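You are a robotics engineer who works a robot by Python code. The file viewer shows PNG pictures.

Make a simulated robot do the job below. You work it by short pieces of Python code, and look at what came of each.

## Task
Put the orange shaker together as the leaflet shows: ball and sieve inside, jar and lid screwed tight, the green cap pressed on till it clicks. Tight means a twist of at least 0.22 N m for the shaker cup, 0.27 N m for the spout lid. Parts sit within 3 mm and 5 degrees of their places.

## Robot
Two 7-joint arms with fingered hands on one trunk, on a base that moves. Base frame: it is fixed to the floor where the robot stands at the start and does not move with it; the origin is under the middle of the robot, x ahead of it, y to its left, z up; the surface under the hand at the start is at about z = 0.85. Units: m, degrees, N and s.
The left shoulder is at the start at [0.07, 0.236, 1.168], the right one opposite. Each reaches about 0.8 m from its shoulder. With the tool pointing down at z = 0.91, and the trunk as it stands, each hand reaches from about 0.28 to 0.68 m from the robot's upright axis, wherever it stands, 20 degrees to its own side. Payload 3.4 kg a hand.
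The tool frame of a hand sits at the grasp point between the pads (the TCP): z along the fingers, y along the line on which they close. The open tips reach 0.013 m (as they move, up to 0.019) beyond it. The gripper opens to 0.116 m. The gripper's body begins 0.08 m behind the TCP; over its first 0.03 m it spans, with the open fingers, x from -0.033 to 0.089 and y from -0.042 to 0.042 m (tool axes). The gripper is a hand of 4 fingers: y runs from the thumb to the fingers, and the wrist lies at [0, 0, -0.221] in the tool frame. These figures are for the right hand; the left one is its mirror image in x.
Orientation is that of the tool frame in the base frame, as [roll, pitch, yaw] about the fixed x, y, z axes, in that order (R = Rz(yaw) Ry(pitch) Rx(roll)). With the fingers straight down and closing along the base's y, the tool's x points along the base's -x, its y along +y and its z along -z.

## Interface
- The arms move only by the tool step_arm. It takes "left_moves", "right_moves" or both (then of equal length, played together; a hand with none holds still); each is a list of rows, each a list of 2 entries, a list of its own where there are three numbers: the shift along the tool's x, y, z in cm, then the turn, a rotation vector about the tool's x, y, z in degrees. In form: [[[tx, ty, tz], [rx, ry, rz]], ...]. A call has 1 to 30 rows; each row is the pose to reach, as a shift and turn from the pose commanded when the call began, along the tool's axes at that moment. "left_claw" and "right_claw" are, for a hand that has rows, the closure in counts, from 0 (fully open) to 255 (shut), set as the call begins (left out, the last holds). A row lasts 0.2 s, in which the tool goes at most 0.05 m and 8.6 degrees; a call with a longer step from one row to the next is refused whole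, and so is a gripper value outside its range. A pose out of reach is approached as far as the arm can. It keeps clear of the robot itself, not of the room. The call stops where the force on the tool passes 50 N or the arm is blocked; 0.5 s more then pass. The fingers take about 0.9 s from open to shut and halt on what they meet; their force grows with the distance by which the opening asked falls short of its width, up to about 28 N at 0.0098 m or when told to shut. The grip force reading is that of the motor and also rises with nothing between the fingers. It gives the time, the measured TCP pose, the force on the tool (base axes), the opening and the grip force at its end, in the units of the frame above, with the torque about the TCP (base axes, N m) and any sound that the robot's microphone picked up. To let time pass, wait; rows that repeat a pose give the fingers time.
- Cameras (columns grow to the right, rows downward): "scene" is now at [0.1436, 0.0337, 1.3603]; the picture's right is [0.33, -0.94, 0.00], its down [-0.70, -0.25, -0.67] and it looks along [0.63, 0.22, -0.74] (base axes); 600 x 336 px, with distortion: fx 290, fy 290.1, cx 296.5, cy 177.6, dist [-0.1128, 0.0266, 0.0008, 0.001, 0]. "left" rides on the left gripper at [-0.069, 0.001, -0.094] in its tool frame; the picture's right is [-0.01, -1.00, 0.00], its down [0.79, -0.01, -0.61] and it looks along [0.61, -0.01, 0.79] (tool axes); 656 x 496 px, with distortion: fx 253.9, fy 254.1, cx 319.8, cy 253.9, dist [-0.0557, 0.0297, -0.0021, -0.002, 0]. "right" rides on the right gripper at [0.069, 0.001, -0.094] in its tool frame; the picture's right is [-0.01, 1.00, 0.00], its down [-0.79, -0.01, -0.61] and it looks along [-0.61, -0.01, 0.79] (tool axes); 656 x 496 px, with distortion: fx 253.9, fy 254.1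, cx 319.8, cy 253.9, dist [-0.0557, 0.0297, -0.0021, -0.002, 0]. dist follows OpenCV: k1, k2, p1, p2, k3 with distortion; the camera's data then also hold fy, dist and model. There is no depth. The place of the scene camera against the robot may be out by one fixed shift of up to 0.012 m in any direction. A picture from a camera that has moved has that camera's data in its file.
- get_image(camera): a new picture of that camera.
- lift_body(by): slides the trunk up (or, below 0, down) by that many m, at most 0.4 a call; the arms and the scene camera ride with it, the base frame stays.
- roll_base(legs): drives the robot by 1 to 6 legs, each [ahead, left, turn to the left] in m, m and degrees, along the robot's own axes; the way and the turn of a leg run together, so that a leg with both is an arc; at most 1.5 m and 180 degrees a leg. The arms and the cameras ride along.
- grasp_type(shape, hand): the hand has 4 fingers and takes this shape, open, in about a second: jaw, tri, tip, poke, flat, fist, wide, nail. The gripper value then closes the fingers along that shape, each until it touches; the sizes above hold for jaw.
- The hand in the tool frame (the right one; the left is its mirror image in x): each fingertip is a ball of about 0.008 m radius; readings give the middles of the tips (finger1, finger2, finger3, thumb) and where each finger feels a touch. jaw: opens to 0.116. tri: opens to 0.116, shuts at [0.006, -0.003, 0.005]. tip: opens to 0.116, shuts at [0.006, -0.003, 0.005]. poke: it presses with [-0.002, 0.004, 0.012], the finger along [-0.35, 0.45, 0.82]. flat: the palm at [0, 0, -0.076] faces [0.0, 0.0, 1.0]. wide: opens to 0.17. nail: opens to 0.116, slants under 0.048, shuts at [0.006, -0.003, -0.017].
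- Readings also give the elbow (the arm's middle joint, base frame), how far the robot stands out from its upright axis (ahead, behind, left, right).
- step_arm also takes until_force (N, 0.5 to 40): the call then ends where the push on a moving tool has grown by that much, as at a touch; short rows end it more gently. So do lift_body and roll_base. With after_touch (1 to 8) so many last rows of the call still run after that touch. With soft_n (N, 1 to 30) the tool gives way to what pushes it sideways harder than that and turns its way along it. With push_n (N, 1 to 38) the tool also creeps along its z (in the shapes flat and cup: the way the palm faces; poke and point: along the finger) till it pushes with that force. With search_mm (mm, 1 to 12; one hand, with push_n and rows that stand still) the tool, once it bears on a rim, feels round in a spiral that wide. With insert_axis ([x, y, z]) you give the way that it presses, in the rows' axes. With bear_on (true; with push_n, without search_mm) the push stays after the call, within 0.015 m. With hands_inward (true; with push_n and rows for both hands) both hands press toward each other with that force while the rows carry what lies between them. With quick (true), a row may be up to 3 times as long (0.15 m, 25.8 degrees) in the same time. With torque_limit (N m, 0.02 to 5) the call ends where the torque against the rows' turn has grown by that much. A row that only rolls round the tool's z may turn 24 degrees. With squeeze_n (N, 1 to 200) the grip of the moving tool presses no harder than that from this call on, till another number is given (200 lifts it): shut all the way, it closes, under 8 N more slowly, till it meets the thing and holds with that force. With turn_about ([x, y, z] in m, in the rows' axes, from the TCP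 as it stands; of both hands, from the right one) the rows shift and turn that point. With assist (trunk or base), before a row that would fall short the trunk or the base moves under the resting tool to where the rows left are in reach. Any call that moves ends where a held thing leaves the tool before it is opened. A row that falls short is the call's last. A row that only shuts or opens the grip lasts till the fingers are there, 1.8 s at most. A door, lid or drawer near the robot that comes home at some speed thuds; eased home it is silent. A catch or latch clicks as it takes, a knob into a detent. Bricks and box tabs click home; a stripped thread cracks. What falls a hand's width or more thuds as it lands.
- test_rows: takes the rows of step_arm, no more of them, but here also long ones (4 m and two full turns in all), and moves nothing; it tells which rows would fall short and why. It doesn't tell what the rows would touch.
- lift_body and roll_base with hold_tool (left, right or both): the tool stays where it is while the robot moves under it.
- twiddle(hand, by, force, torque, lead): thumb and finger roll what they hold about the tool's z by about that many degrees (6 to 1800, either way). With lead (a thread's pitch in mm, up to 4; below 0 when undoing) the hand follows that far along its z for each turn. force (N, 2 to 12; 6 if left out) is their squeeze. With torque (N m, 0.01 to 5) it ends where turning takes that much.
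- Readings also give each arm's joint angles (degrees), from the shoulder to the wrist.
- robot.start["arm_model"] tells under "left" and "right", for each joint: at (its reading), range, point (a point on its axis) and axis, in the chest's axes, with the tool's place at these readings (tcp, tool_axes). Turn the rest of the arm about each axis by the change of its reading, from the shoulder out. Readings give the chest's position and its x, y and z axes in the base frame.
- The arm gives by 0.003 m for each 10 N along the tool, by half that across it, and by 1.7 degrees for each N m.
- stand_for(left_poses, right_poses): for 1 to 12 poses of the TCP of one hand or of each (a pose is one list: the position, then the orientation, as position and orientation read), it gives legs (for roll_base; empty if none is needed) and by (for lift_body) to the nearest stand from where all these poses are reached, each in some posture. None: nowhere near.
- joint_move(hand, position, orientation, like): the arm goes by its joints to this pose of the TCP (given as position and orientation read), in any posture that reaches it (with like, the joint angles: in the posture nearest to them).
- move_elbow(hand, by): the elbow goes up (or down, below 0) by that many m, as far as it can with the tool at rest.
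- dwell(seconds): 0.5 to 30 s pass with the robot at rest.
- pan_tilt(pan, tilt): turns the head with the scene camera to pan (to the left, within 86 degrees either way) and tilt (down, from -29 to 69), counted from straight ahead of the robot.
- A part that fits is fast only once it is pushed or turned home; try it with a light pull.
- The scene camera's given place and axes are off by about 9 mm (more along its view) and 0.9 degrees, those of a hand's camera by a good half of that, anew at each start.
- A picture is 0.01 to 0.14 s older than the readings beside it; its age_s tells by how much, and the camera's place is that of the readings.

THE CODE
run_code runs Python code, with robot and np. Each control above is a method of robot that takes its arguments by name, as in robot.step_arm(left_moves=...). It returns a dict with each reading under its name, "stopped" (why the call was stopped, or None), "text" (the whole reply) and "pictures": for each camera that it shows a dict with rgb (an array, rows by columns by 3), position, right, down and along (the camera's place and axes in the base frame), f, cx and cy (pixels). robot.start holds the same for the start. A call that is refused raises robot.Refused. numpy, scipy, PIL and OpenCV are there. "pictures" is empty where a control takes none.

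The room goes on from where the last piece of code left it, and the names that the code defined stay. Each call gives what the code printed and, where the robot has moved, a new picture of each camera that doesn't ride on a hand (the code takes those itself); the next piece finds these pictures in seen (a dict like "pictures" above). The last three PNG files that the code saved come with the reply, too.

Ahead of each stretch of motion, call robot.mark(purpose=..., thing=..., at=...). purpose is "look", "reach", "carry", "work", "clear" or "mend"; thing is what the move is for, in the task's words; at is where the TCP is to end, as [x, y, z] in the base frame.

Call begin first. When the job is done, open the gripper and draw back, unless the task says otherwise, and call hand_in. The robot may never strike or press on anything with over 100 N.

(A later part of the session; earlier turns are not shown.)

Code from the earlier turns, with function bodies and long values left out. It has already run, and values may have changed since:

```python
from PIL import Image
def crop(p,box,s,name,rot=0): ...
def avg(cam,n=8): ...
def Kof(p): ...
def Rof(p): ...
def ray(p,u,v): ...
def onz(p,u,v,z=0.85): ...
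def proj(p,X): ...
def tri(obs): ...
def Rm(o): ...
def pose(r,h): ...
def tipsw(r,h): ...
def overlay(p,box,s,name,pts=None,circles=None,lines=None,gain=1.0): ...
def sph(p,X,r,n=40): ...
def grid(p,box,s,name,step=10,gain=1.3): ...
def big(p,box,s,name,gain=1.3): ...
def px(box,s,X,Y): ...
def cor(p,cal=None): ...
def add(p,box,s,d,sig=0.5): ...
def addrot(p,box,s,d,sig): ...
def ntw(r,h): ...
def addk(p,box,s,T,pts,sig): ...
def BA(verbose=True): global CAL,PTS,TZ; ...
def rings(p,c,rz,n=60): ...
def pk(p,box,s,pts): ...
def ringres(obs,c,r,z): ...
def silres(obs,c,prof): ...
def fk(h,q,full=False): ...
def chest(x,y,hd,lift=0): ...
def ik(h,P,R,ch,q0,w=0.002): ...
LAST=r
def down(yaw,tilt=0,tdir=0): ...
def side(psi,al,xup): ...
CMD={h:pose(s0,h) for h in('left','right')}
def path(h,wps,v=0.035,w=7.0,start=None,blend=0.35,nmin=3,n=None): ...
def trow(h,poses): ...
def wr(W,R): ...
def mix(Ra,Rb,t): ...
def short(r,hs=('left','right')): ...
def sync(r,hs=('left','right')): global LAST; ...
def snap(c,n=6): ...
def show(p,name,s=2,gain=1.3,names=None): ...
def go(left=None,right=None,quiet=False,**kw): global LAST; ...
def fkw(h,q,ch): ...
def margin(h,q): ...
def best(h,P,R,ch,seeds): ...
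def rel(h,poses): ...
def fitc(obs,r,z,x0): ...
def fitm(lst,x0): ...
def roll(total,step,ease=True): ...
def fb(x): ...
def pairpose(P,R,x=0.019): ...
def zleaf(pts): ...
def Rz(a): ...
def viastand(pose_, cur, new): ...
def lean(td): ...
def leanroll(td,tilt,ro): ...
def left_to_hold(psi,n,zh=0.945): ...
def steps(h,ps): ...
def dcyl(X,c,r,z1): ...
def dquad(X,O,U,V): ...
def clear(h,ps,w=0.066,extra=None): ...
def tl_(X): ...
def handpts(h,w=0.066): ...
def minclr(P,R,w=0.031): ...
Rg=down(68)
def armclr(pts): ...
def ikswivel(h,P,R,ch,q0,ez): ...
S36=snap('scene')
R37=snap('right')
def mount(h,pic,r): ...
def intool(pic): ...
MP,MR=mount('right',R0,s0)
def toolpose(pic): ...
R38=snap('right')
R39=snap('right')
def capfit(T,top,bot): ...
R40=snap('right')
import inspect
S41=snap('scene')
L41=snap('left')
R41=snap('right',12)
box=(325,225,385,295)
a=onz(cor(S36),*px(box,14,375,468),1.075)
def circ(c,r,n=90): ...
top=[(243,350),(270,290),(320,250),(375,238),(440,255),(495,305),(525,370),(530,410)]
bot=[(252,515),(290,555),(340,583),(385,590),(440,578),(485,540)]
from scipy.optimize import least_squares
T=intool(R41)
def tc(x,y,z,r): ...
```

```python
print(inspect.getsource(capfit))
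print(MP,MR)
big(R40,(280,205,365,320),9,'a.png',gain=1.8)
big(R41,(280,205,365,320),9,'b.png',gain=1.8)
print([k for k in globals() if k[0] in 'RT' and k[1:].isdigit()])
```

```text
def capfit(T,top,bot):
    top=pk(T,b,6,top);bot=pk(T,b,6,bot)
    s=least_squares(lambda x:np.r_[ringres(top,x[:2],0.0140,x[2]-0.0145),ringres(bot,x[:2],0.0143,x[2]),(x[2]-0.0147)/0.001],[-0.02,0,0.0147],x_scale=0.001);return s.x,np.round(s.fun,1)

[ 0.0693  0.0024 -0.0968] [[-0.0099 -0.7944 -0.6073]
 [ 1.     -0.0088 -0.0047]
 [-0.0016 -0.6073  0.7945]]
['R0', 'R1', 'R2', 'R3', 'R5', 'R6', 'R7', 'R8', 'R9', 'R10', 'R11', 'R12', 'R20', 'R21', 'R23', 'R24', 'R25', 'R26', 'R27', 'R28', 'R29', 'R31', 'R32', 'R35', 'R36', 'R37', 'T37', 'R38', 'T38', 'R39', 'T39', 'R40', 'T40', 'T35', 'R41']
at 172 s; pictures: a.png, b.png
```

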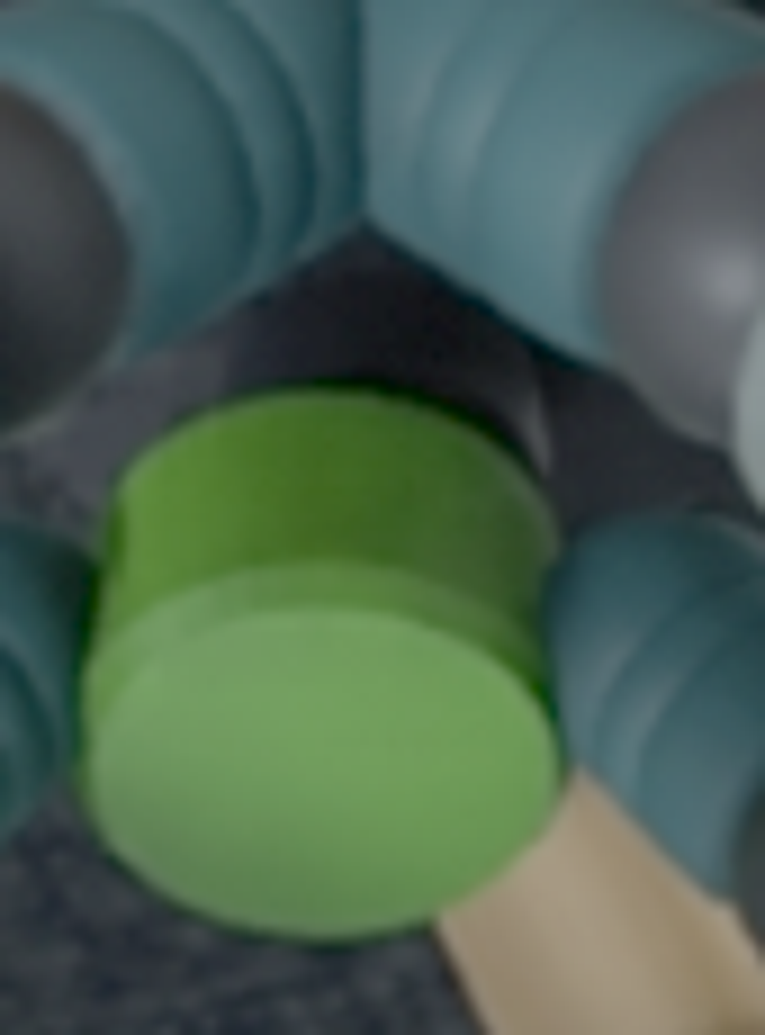

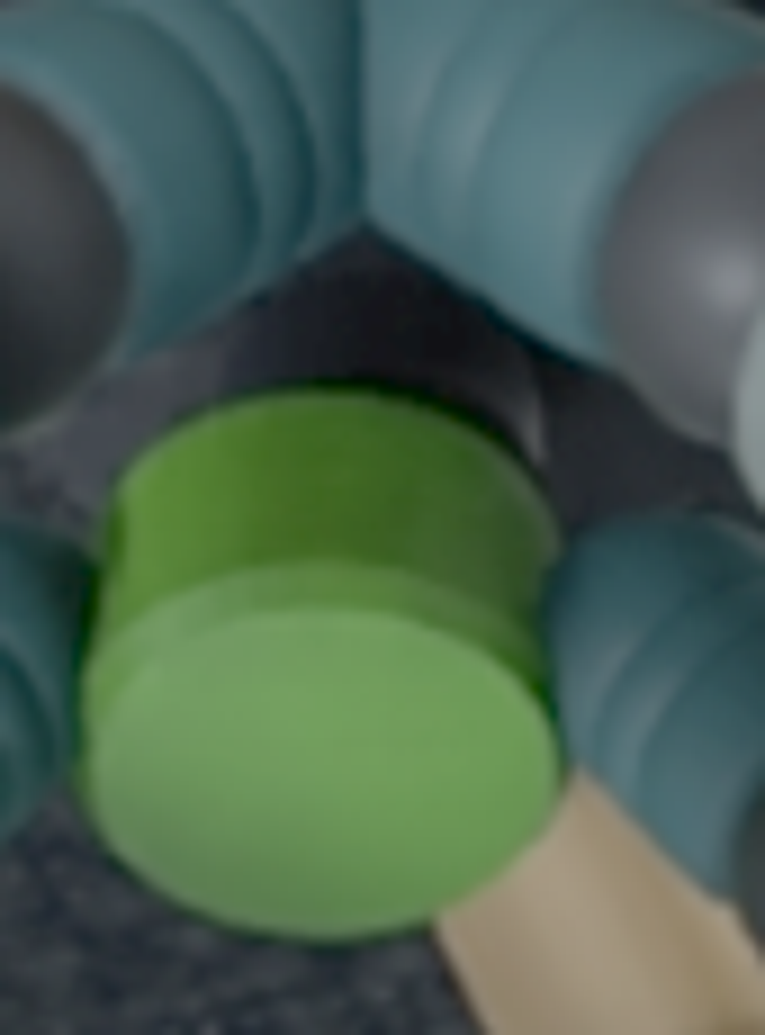

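```python
def crop(p,box,s,g=1.6):
    rgb=np.clip(255*(p['rgb']/255.)**(1/g),0,255).astype(np.uint8)
    return np.array(Image.fromarray(rgb).crop(box).resize((int((box[2]-box[0])*s),int((box[3]-box[1])*s)),Image.BICUBIC))
bx=(270,190,370,330)
Image.fromarray(np.hstack([crop(p,bx,4) for p in (R37,R38,R39,R41)])).save('a.png')
for p in (R37,R38,R39,R41): print(np.round(toolpose(p)[0],4))
bx=(280,205,365,320);s=9
topf=[(92,765),(108,700),(150,655),(230,617),(320,605),(410,618),(490,660),(540,715),(556,775),(535,835),(480,890),(400,928),(325,938),(240,927),(160,888),(108,830)]
mid=[(110,650),(160,607),(240,571),(320,561),(400,570),(470,598)]
botf=[(118,485),(160,440),(240,400),(325,388),(410,398),(480,432),(535,485)]
T=intool(R41)
def rays(L): return np.array([ray(T,*px(bx,s,*q)) for q in L])
rt,rm,rb=rays(topf),rays(mid),rays(botf);o=np.array(T['position'])
def rr(D,c,n,r):
    t=((c-o)@n)/(D@n);P=o+D*t[:,None];return (np.linalg.norm(P-c,axis=1)-r)/0.0002
def model(x,R=0.0143):
    c=x[:3];n=np.array([np.sin(x[3]),np.sin(x[4]),1]);n/=np.linalg.norm(n)
    return np.r_[rr(rb,c,n,R),rr(rt,c-n*x[5],n,x[6]),rr(rm,c-n*x[7],n,x[8])]
for R in (0.0138,0.0143,0.0148):
    sol=least_squares(lambda x:np.r_[model(x,R),(x[8]-R)/0.0002],[-0.022,0,0.013,0,0,0.015,0.0135,0.012,0.0143],x_scale=[.001,.001,.001,.02,.02,.001,.001,.001,.001])
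    print(R,np.round(sol.x[:3]*1000,1),np.round(np.degrees(sol.x[3:5]),1),np.round(sol.x[5:]*1000,1),np.round(np.sqrt(np.mean(sol.fun**2)),2))
```

```text
[0.4164 0.0983 0.893 ]
[0.4169 0.1027 0.8646]
[0.417  0.1027 0.8645]
[0.3602 0.2203 1.0963]
0.0138 [-19.7  -0.5   6.7] [-1.2  0.2] [17.2 12.4 15.4 13.7] 0.49
0.0143 [-22.9  -0.6  10.4] [-1.2  0.2] [17.8 12.8 16.  14.2] 0.51
0.0148 [-26.1  -0.7  14.2] [-1.2  0.2] [18.4 13.3 16.5 14.7] 0.53
at 172 s; pictures: a.png
```

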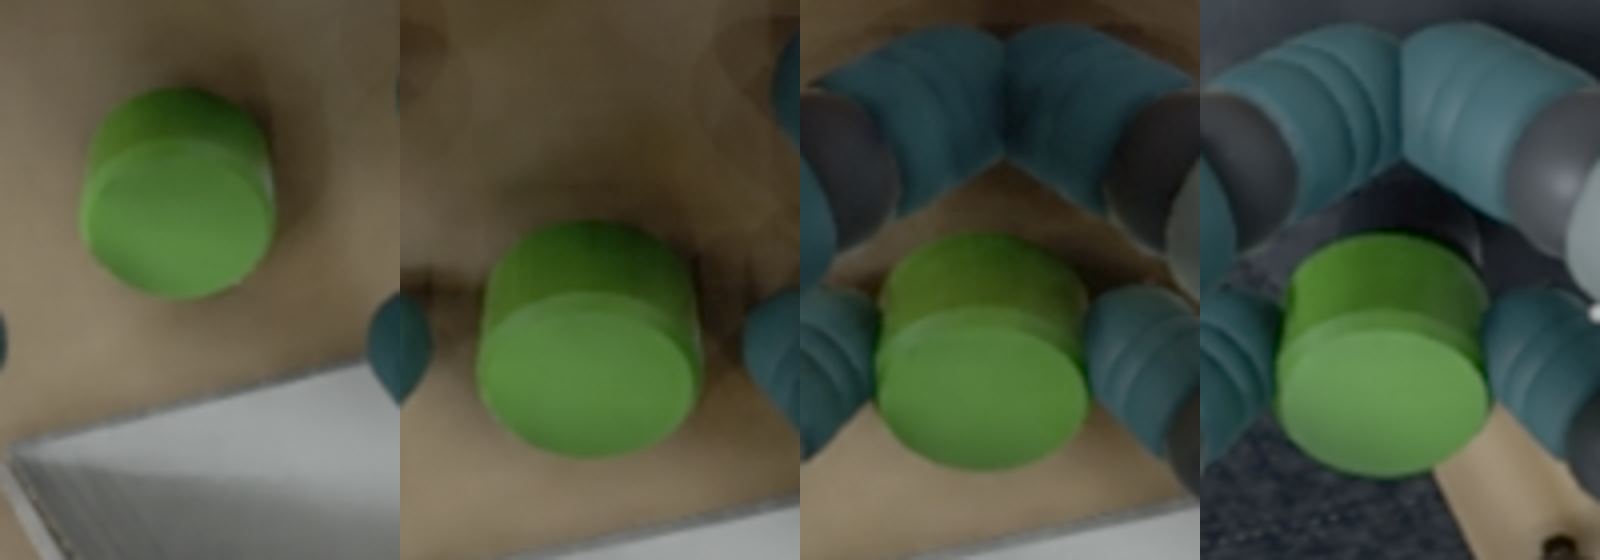

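```python
big(R38,(280,235,365,315),10,'a.png',gain=1.8)
Rm41=snap('right',25)
im=Rm41['rgb'].astype(float)[225:262,298:348].mean(2)
im=np.clip((im-np.percentile(im,2))/(60-np.percentile(im,2)),0,1)**0.7
Image.fromarray((im*255).astype(np.uint8)).resize((1000,740),Image.BICUBIC).save('b.png')
print(LAST['right_fingertips'],LAST['right_grip_width'])
```

```text
[[0.0201, 0.0078, 0.0036], [-0.0188, 0.0186, 0.0038], [-0.0186, -0.0193, 0.0045], [0.0182, -0.0029, 0.0031]] 0.0095
at 176 s; pictures: a.png, b.png
```

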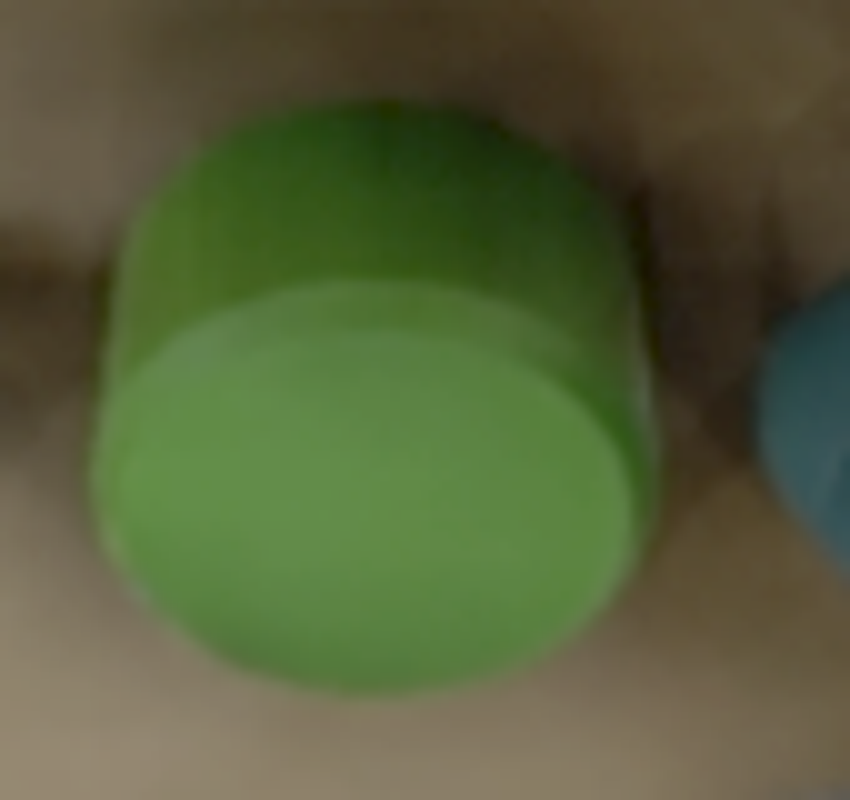

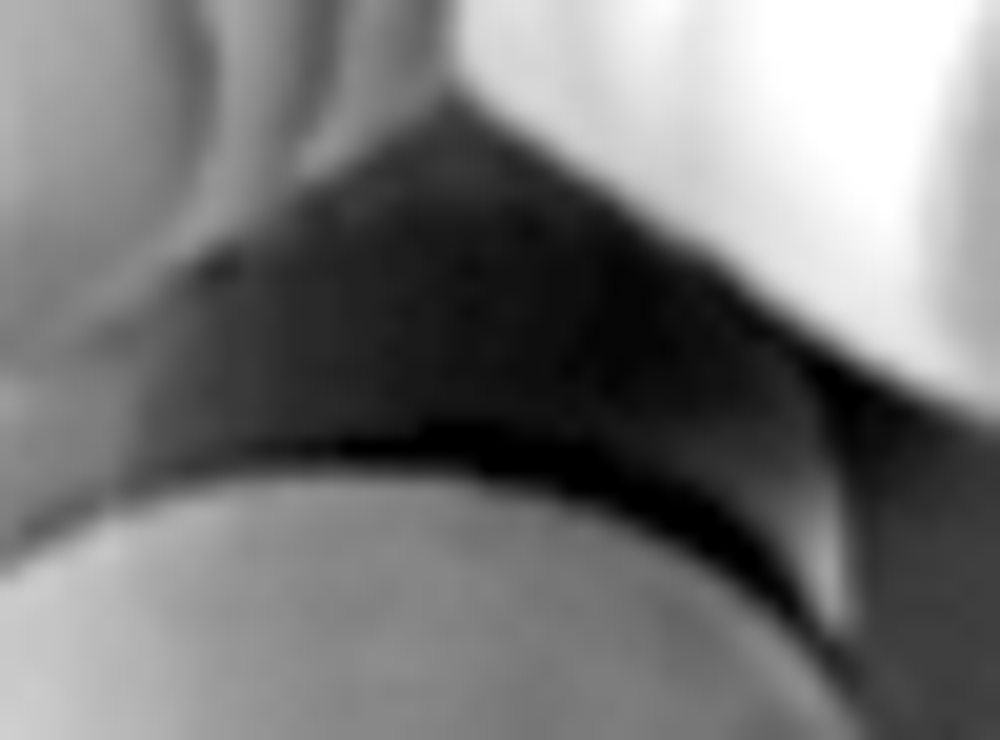

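```python
bx=(280,235,365,315);s=10
T=intool(R38);o=np.array(T['position'])
rt=rays([(112,500),(135,430),(190,378),(280,340),(375,328),(470,340),(560,382),(615,445),(632,510),(610,580),(545,645),(460,683),(372,693),(280,680),(190,635),(130,570)])
rm=rays([(130,385),(200,325),(290,288),(378,278),(470,290),(560,330)])
rb=rays([(135,225),(185,160),(280,112),(378,100),(480,115),(570,165),(620,225)])
for zb in (0.0135,0.0145):
    sol=least_squares(lambda x:np.r_[model(np.r_[x[:2],zb,x[3:]],x[2]),(x[8]-x[2])/0.0002],[-0.02,0,0.0143,0,0,0.015,0.0135,0.012,0.0143],x_scale=[.001,.001,.001,.02,.02,.001,.001,.001,.001])
    print(zb,np.round(sol.x[:3]*1000,2),np.round(np.degrees(sol.x[3:5]),1),np.round(sol.x[5:]*1000,1),np.round(np.sqrt(np.mean(sol.fun**2)),2))
bx=(298,225,348,262);s=20
T=intool(Rm41)
D=rays([(470,195),(330,215),(220,285),(160,380),(600,225),(760,335),(815,400)])
for z in (0.033,0.0355,0.038):
    sol=least_squares(lambda x:rr(D,np.r_[x[:2],z],np.array([0,0,1.]),x[2]),[-0.02,0,0.011],x_scale=0.001);print(z,np.round(sol.x*1000,1),np.round(sol.fun,1))
# lid flat top in hand picture
big(R41,(235,130,430,280),5,'a.png',gain=2.2)
```

```text
0.0135 [-22.99   0.15  14.58] [0.9 0.1] [16.9 13.3 14.7 14.5] 0.47
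0.0145 [-23.83   0.13  14.72] [0.9 0.1] [17.  13.4 14.8 14.6] 0.48
0.033 [-25.8   2.5  10.8] [ 0.4  1.4  0.5 -1.1 -1.5 -1.4  1.6]
0.0355 [-27.6   2.5  11.1] [ 0.4  1.4  0.5 -1.2 -1.5 -1.4  1.7]
0.038 [-29.5   2.5  11.3] [ 0.4  1.4  0.5 -1.2 -1.5 -1.4  1.7]
at 176 s; pictures: a.png
```

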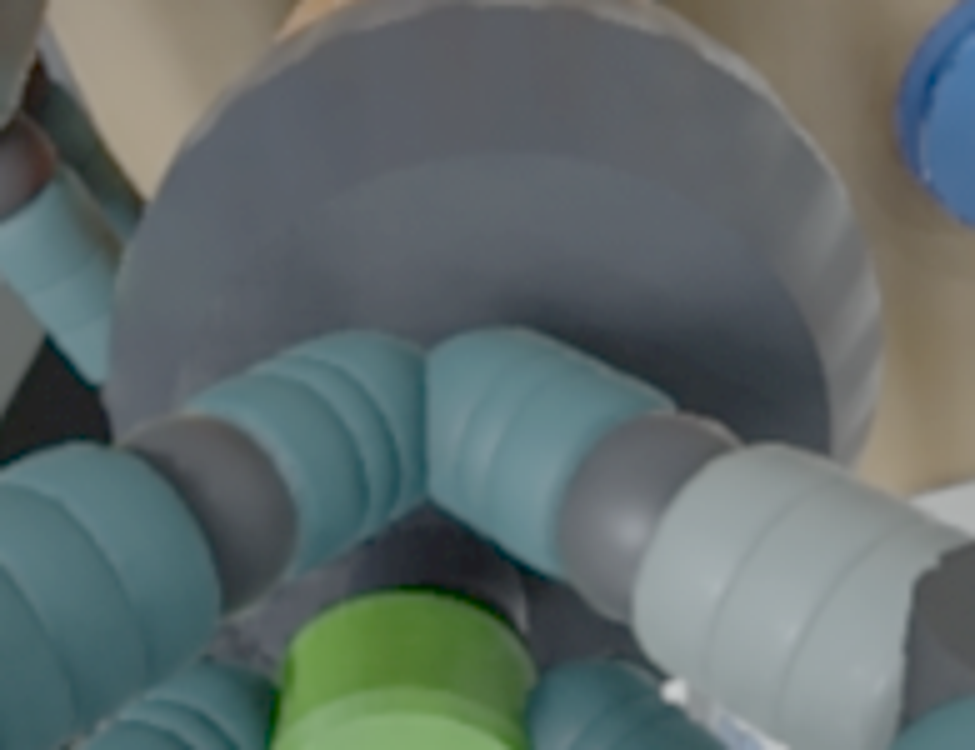

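```python
p0,R0=CMD['right']
tgt=p0+Rg@np.array([-0.0004,0.0031,0.0])+np.array([0,0,-0.004])
robot.mark(purpose='carry',thing='green cap',at=[round(float(v),4) for v in (tgt[0],tgt[1],1.080)])
r=go(right=path('right',[(tgt,Rg)],n=3))
R42=snap('right',15);S42=snap('scene')
big(R42,(280,205,365,320),9,'a.png',gain=2.6)
big(S42,(325,225,385,295),14,'b.png',gain=2.2)
```

```text
t 177.3 stopped: None | base [0.0535, 0.0021, 30.7] chest z 1.2712
right [0.3642, 0.218, 1.0923] [-180.0, -0.2, 67.9] F [-0.5, 0.0, -0.7] M [0.02, 0.04, 0.04] w 0.0095 gf 12.2 q [114.5, 12.6, -105.0, 103.6, -68.6, 75.9, -41.9] elb [0.4677, -0.0646, 1.377]
   tips [[0.0201, 0.0078, 0.0036], [-0.0188, 0.0186, 0.0038], [-0.0186, -0.0193, 0.0045], [0.0182, -0.0029, 0.0031]]
  > left_touch: [[-0.0174, 0.0407, 0.005], [0.0191, 0.0418, 0.0047], [0.0186, -0.04, 0.0047], [-0.0177, -0.0381, 0.0034]]
  > right_touch: [-, [-0.0204, 0.0141, 0.0043], [-0.0199, -0.0149, 0.005], -]
  > right joints allow a turn about the tool's z of: [250.0, -130.0]
at 179 s; pictures: scene, a.png, b.png
```

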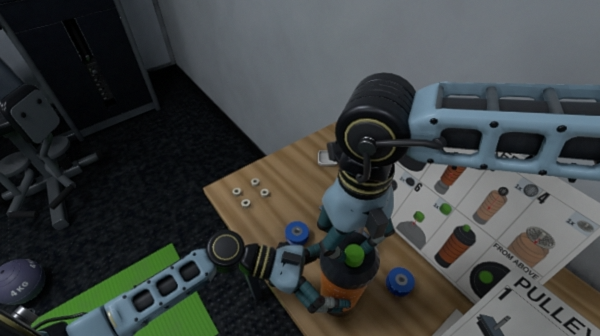

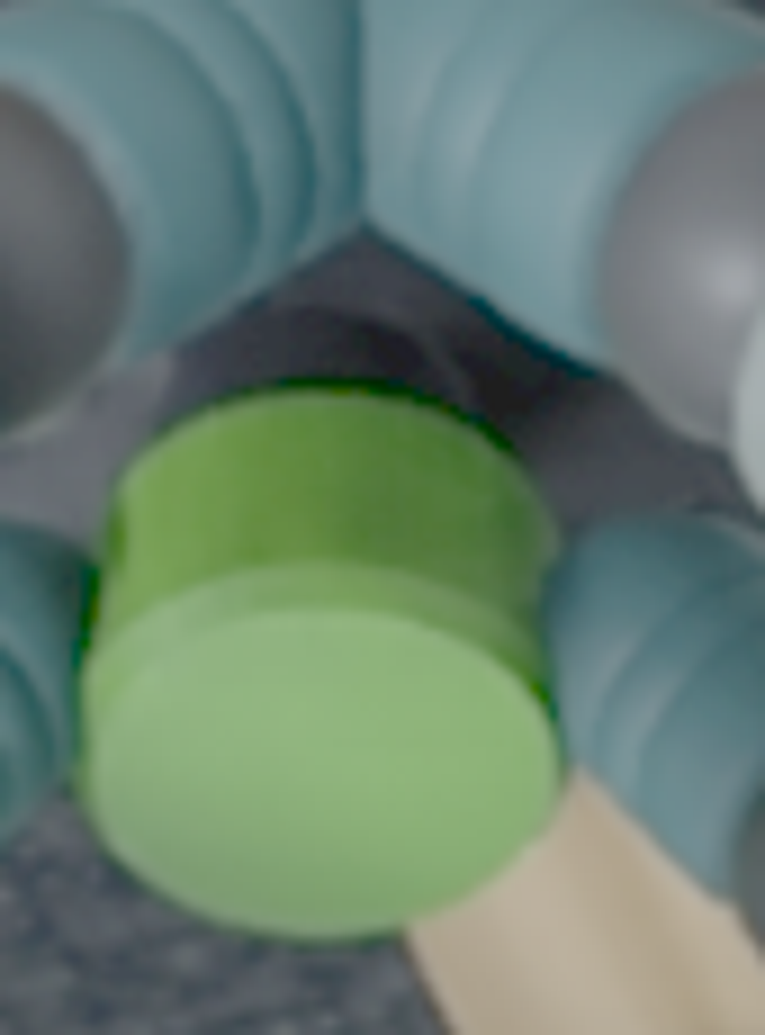

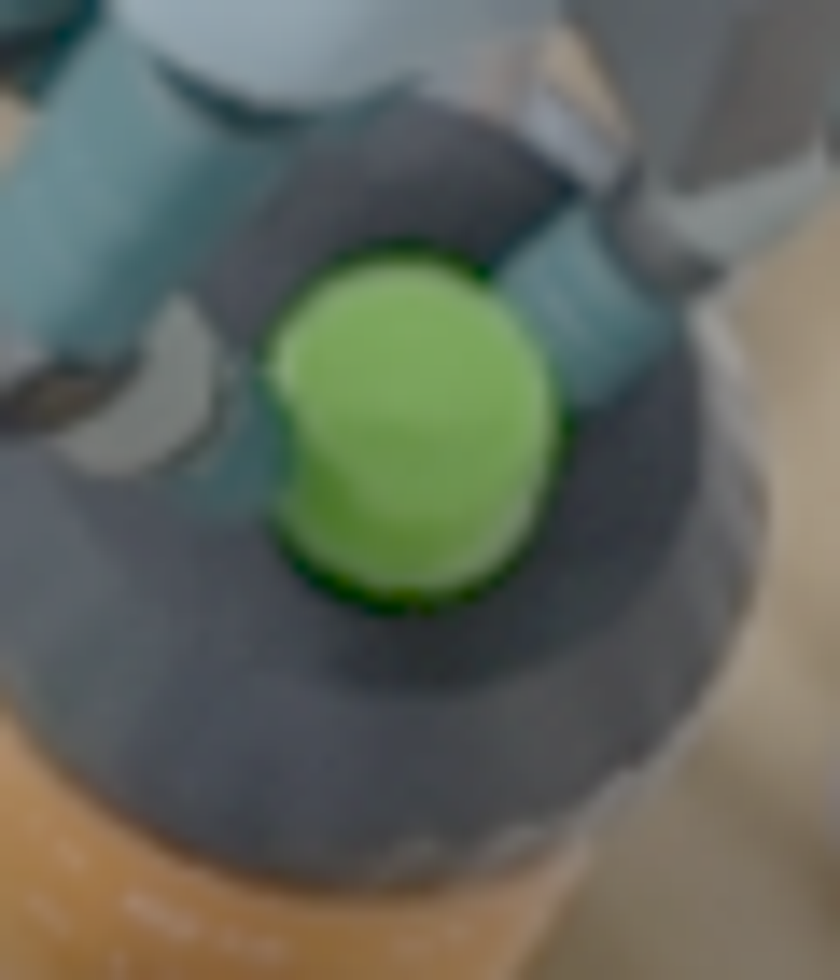

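```python
bx=(280,205,365,320);s=9
T=intool(R42);o=np.array(T['position'])
D=rays([(172,390),(215,337),(270,310),(320,303),(375,312),(420,337),(465,395)])
for z in (0.028,0.0303):
    sol=least_squares(lambda x:rr(D,np.r_[x[:2],z],np.array([0,0,1.]),x[2]),[-0.02,0,0.011],x_scale=0.001);print(z,np.round(sol.x*1000,1),np.round(sol.fun,1))
p0,R0=CMD['right']
robot.mark(purpose='work',thing='green cap',at=[round(float(v),4) for v in (p0[0],p0[1],1.077)])
r=go(right=[(p0-np.array([0,0,0.0015*k]),R0) for k in range(1,13)],until_force=6)
R43=snap('right',10);S43=snap('scene')
big(R43,(280,205,365,320),9,'a.png',gain=2.6)
big(S43,(325,225,385,295),14,'b.png',gain=2.2)
```

```text
0.028 [-24.8  -1.4  10.4] [ 0.3 -0.5 -0.1  0.3  0.4 -0.4  0. ]
0.0303 [-26.5  -1.4  10.6] [ 0.3 -0.5 -0.1  0.3  0.4 -0.4  0. ]
t 182.5 stopped: stopped in row 12 (right hand): the force on the tool changed by as much as was asked; the commanded pose now lies on the row's line, as far along as the tool got | base [0.0535, 0.0021, 30.7] chest z 1.2711
right [0.3641, 0.2186, 1.0792] [-180.0, -0.1, 67.9] F [-0.3, -0.2, 2.7] M [-0.08, 0.04, -0.06] w 0.0093 gf 11.9 q [113.1, 12.3, -106.1, 103.7, -70.0, 74.7, -41.6] elb [0.4732, -0.0605, 1.3706]
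   tips [[0.0201, 0.0078, 0.0036], [-0.0187, 0.0176, 0.0047], [-0.0186, -0.0193, 0.0045], [0.0182, -0.0029, 0.0031]]
  > left_touch: [[-0.0189, 0.0408, 0.0053], [0.019, 0.0421, 0.0051], [0.0198, -0.0402, 0.0038], [-0.0182, -0.0384, 0.0042]]
  > right_touch: [-, [-0.0201, 0.0138, 0.0037], [-0.02, -0.014, 0.004], -]
  > right joints allow a turn about the tool's z of: [250.0, -130.0]
  > stopped in row 12 (right hand): the force on the tool changed by as much as was asked; the commanded pose now lies on the row's line, as far along as the tool got
at 184 s; pictures: scene, a.png, b.png
```

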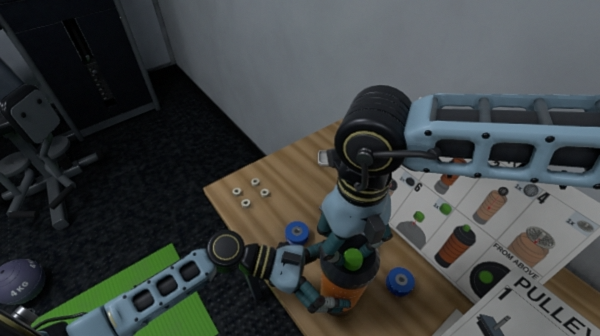

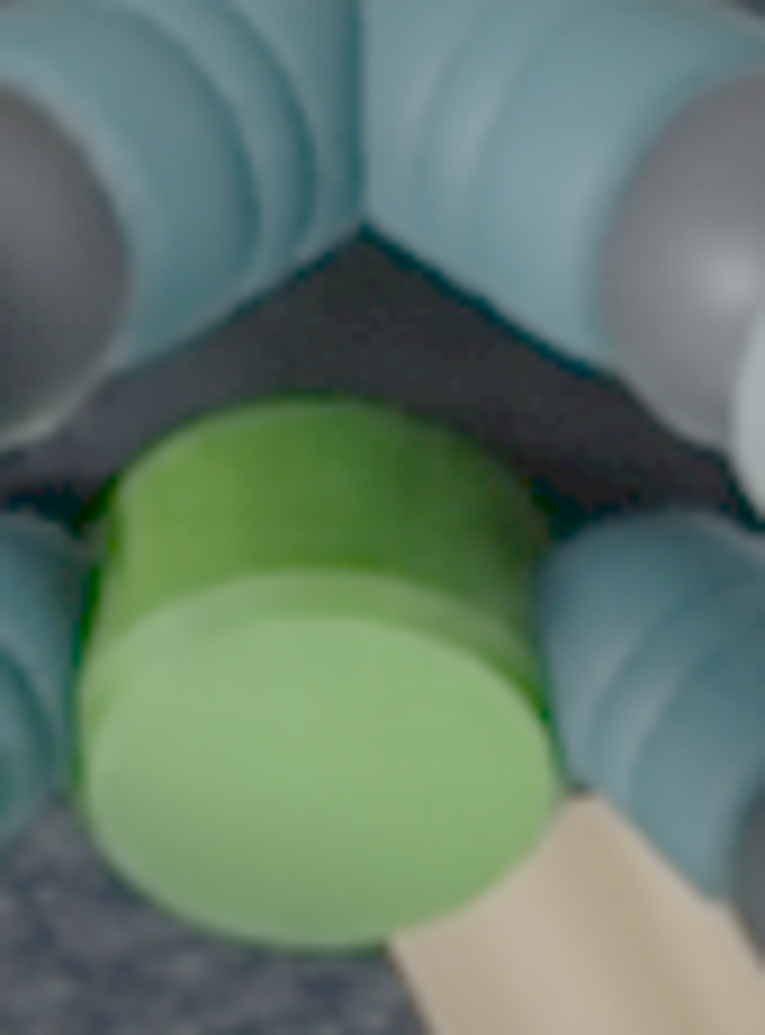

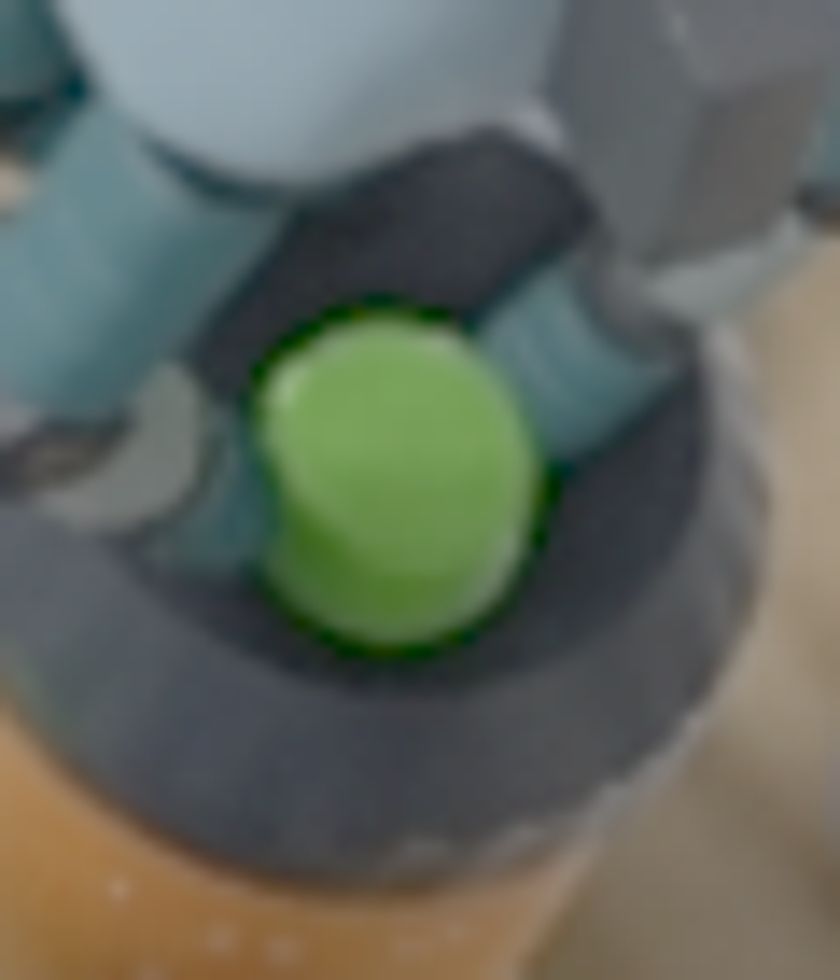

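```python
p0,R0=CMD['right'];print(p0)
r=go(right=[(p0-np.array([0,0,0.001*k]),R0) for k in range(1,11)],until_force=18,squeeze_n=20)
print(r['left_position'],r['left_contact_force'])
R44=snap('right',10);S44=snap('scene')
big(R44,(280,205,365,320),9,'a.png',gain=2.6)
big(S44,(325,225,385,295),14,'b.png',gain=2.2)
```

```text
[0.3641 0.2186 1.0792]
t 188.9 stopped: stopped in row 10 (right hand): the force on the tool changed by as much as was asked; the commanded pose now lies on the row's line, as far along as the tool got | base [0.0535, 0.0021, 30.7] chest z 1.2707
right [0.3637, 0.2185, 1.0771] [-179.8, 0.3, 68.0] F [-0.5, 0.9, 2.9] M [-0.06, 0.02, 0.01] w 0.0097 gf 19.6 q [112.7, 11.9, -106.1, 103.1, -70.0, 75.0, -41.7] elb [0.4674, -0.058, 1.3677]
   tips [[0.0183, 0.007, 0.0027], [-0.0187, 0.0176, 0.0047], [-0.0186, -0.0193, 0.0045], [0.0183, -0.0025, 0.0015]]
  > left_touch: [[-0.0182, 0.0413, 0.0044], [0.0193, 0.0421, 0.0047], [0.0186, -0.0405, 0.0042], [-0.0179, -0.0382, 0.0038]]
  > right_touch: [-, [-0.0199, 0.013, 0.0039], [-0.0202, -0.0134, 0.0026], -]
  > right joints allow a turn about the tool's z of: [250.0, -130.0]
  > heard: snap
  > stopped in row 10 (right hand): the force on the tool changed by as much as was asked; the commanded pose now lies on the row's line, as far along as the tool got
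[0.3666, 0.2129, 0.9461] [0.6, -1.4, -0.2]
at 190 s; pictures: scene, a.png, b.png
```

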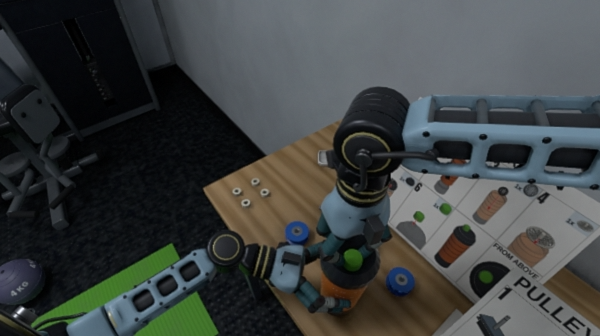

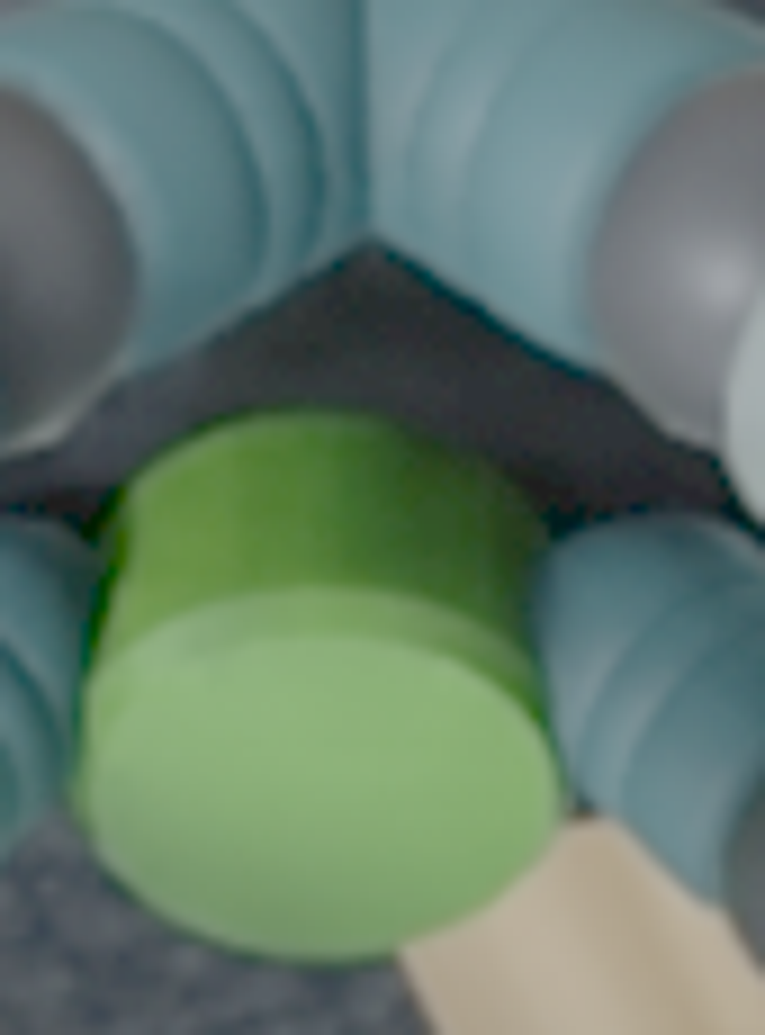

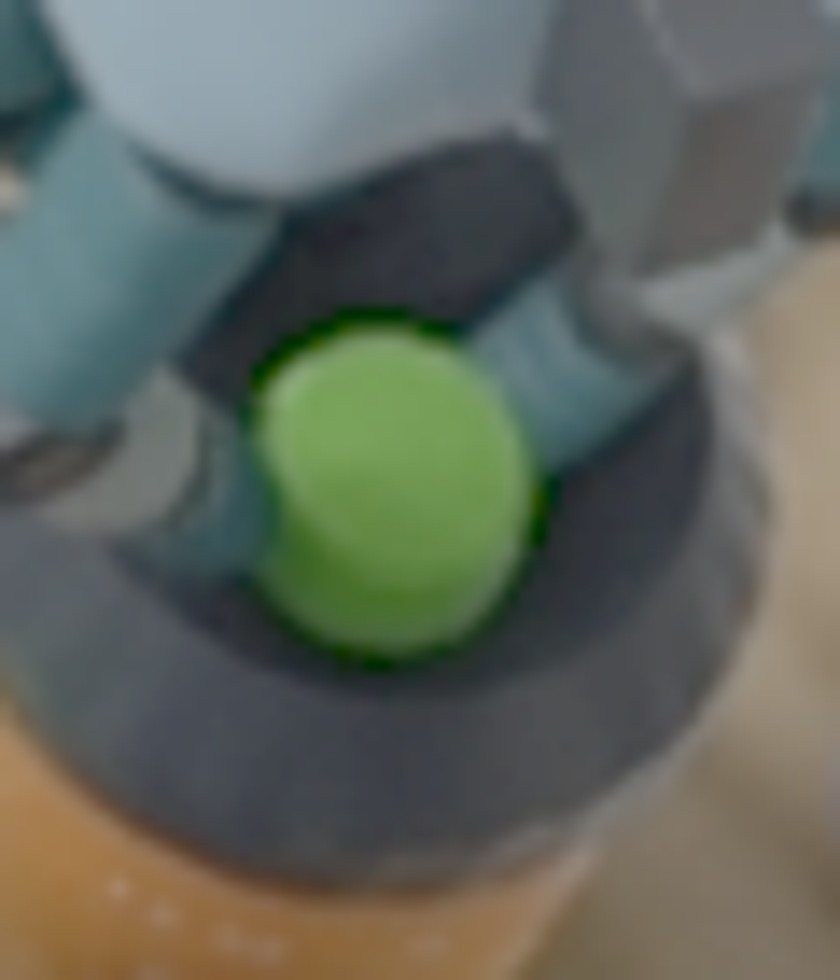

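```python
p0,R0=CMD['right'];print(p0)
robot.mark(purpose='work',thing='green cap',at=[round(float(v),4) for v in (p0[0],p0[1],p0[2]+0.002)])
r=go(right=[(p0+np.array([0,0,z]),R0) for z in (0.0007,0.0014,0.002,0.002,0.002,0.002)])
print(r['left_position'],r['left_contact_force'])
R45=snap('right',10);S45=snap('scene')
Image.fromarray(np.hstack([crop(p,(280,205,365,320),6,2.4) for p in (R44,R45)])).save('a.png')
Image.fromarray(np.hstack([crop(p,(325,225,385,295),9,2.2) for p in (S44,S45)])).save('b.png')
```

```text
[0.3637 0.2185 1.0771]
t 191.8 stopped: None | base [0.0535, 0.0021, 30.7] chest z 1.2709
right [0.3641, 0.2183, 1.0777] [180.0, 0.1, 68.1] F [-1.3, 1.5, 0.0] M [0.05, 0.0, 0.0] w 0.0096 gf 19.7 q [112.9, 12.2, -106.1, 103.7, -70.3, 74.7, -41.4] elb [0.4685, -0.0625, 1.3707]
   tips [[0.0183, 0.007, 0.0027], [-0.0187, 0.0176, 0.0047], [-0.0186, -0.0193, 0.0045], [0.0183, -0.0025, 0.0015]]
  > left_mean force: [0.41, -1.72, 2.39]
  > left_touch: [[-0.0178, 0.0411, 0.0052], [0.0187, 0.0429, 0.0055], [0.0191, -0.0398, 0.0033], [-0.0179, -0.0387, 0.0029]]
  > right_mean force: [-0.66, 1.93, -0.24]
  > right_touch: [-, [-0.0201, 0.0123, 0.0038], [-0.0203, -0.0142, 0.0037], -]
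  > right joints allow a turn about the tool's z of: [250.0, -130.0]
[0.3667, 0.2128, 0.9461] [0.7, -1.2, 2.4]
at 193 s; pictures: scene, a.png, b.png
```

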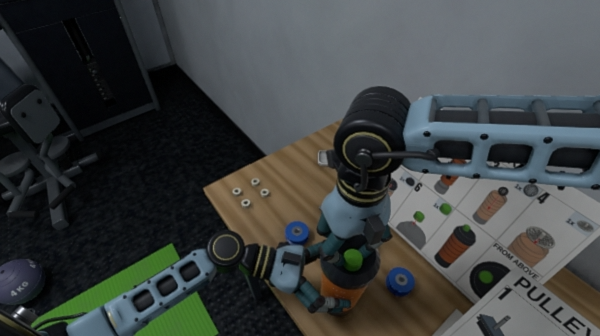

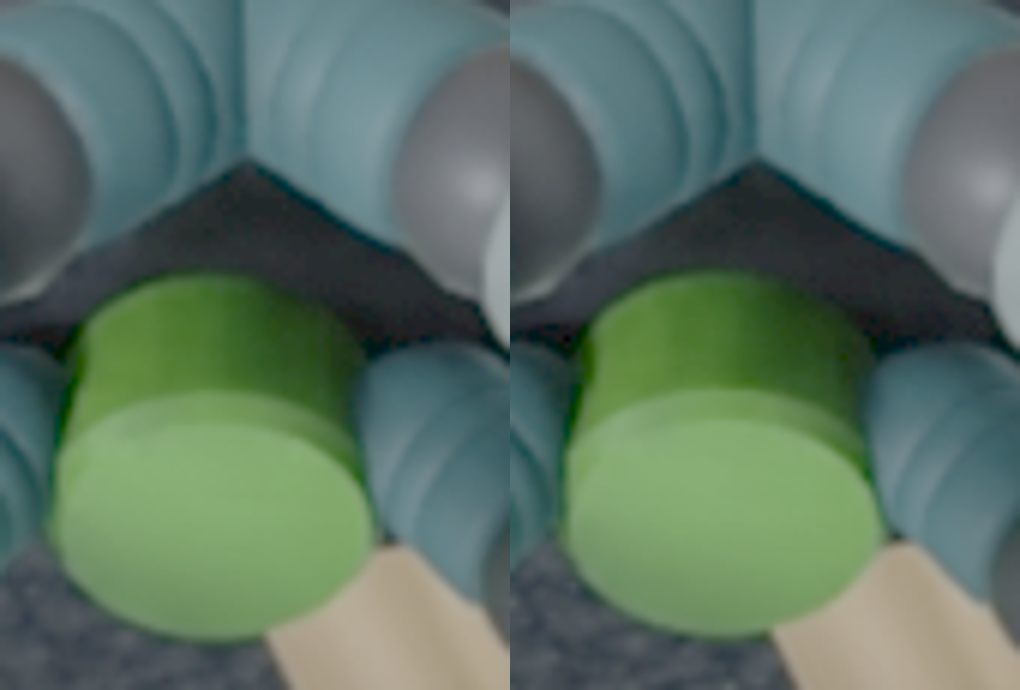

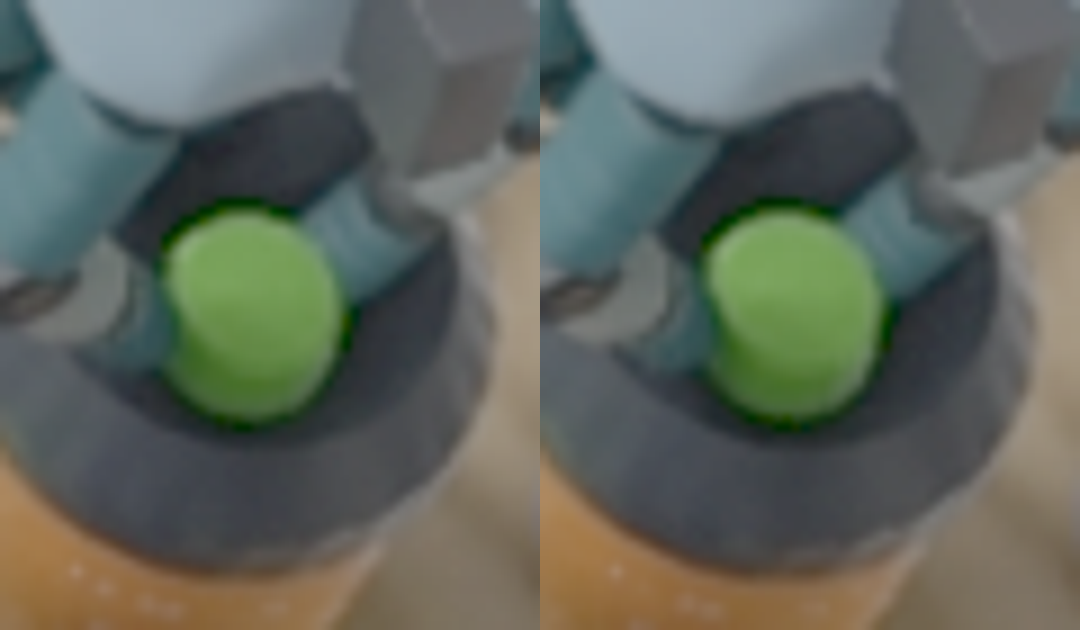

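```python
p0,R0=CMD['right'];print(p0)
r=go(right=[(p0+np.array([0,0,z]),R0) for z in (0.0008,0.0015,0.0015,0.0015,0.0015)])
print(r['left_position'],r['left_contact_force'])
R46=snap('right',10);S46=snap('scene')
Image.fromarray(np.hstack([crop(p,(280,205,365,320),6,2.4) for p in (R44,R46)])).save('a.png')
Image.fromarray(np.hstack([crop(p,(325,225,385,295),9,2.2) for p in (S44,S46)])).save('b.png')
```

```text
[0.3637 0.2185 1.0791]
t 196.4 stopped: None | base [0.0535, 0.0021, 30.7] chest z 1.2713
right [0.3638, 0.2185, 1.0796] [180.0, 0.0, 68.1] F [-0.5, -0.9, -3.7] M [0.12, 0.0, 0.0] w 0.0095 gf 19.5 q [113.0, 12.2, -106.0, 103.6, -70.3, 74.8, -41.4] elb [0.4694, -0.0619, 1.3723]
   tips [[0.0183, 0.007, 0.0027], [-0.0187, 0.0176, 0.0047], [-0.0186, -0.0193, 0.0045], [0.0183, -0.0025, 0.0015]]
  > left_mean force: [0.58, -0.85, 2.96]
  > left_touch: [[-0.0182, 0.041, 0.005], [0.0194, 0.0423, 0.0047], [0.019, -0.0396, 0.0042], [-0.0181, -0.0379, 0.0041]]
  > right_mean force: [-0.59, 0.71, -3.74]
  > right_touch: [-, [-0.0203, 0.0134, 0.004], [-0.0195, -0.0145, 0.0046], -]
  > right joints allow a turn about the tool's z of: [250.0, -130.0]
[0.3668, 0.2132, 0.9461] [0.5, -1.0, 2.3]
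at 198 s; pictures: scene, a.png, b.png
```

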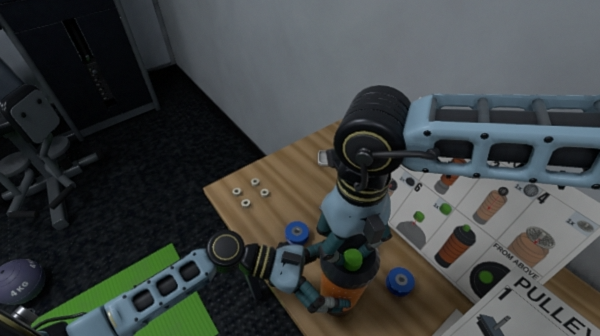

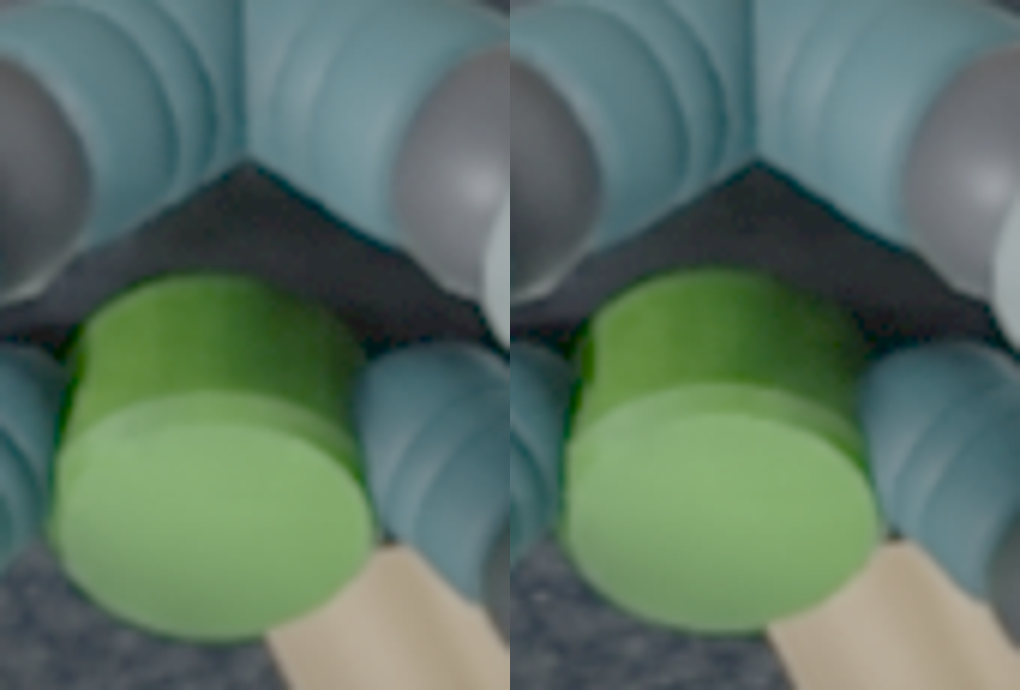

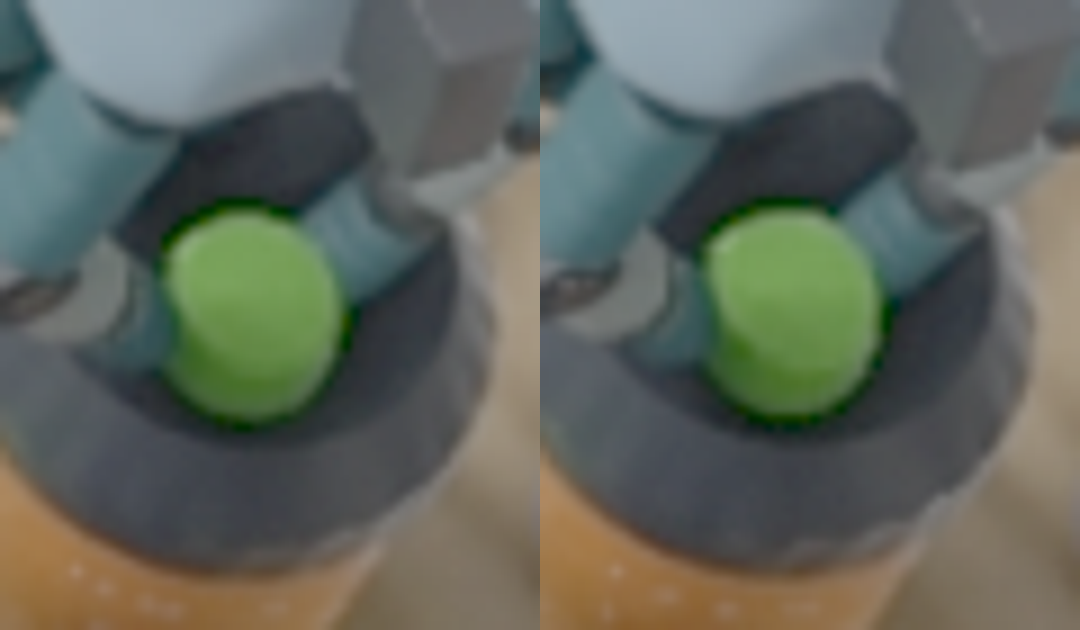

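```python
p0,R0=CMD['right']
pe=p0-np.array([0,0,0.001])
park=np.array([0.375,0.125,1.185])
rows=[(pe,R0)]*2+path('right',[(pe+np.array([0,0,0.06]),R0),(park,R0)],v=0.025,start=(pe,R0))
print(len(rows))
t=robot.test_rows(right_moves=rel('right',rows));print(t['text'] if isinstance(t,dict) else t)
try: print(clear('right',rows[5:],0.06))
except Exception as e: print('clear',e)
```

```text
11
every row is in reach
right fingertips at the last pose, as now bent (base frame): [[0.388, 0.139, 1.181], [0.384, 0.099, 1.18], [0.35, 0.113, 1.18], [0.378, 0.141, 1.182]]
{'cup': (0.057, 0), 'pleaf': (0.109, 5), 'oleaf': (0.277, 0), 'knob': (0.276, 0), 'pu1': (0.287, 0), 'pu2': (0.261, 0), 'pins': (0.222, 0), 'lhand': (0.11, 0)}
at 200 s; pictures: scene
```

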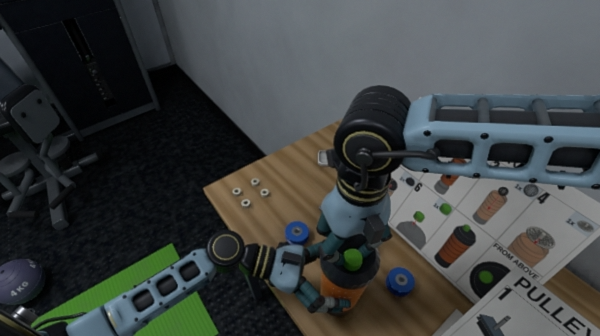

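```python
robot.mark(purpose='clear',thing='green cap',at=[float(v) for v in park])
r=go(right=[(pe,R0)]+rows,right_claw=100)
print(r['left_position'],r['left_contact_force'])
S47=snap('scene');R47=snap('right')
big(S47,(300,215,400,325),9,'a.png',gain=2.0)
big(R47,(0,0,656,496),1.6,'b.png',gain=1.6)
```

```text
t 204.1 stopped: None | base [0.0535, 0.0021, 30.7] chest z 1.272
right [0.3746, 0.1219, 1.1836] [-180.0, -0.3, 68.0] F [0.8, 0.5, 0.2] M [-0.03, 0.0, -0.02] w 0.0698 gf 0.2 q [124.0, 33.0, -96.7, 119.0, -59.5, 87.1, -43.6] elb [0.4755, -0.1669, 1.4069]
   tips [[0.0186, 0.0432, 0.0047], [-0.0191, 0.0435, 0.0035], [-0.0187, -0.0428, 0.0041], [0.0188, -0.0434, 0.0047]]
  > left_touch: [[-0.0177, 0.0404, 0.0046], [0.0194, 0.0423, 0.005], [0.0189, -0.0401, 0.0038], [-0.0181, -0.0378, 0.0043]]
  > right joints allow a turn about the tool's z of: [250.0, -130.0]
[0.3665, 0.2131, 0.946] [-0.2, 0.7, 2.4]
at 204 s; pictures: scene, a.png, b.png
```

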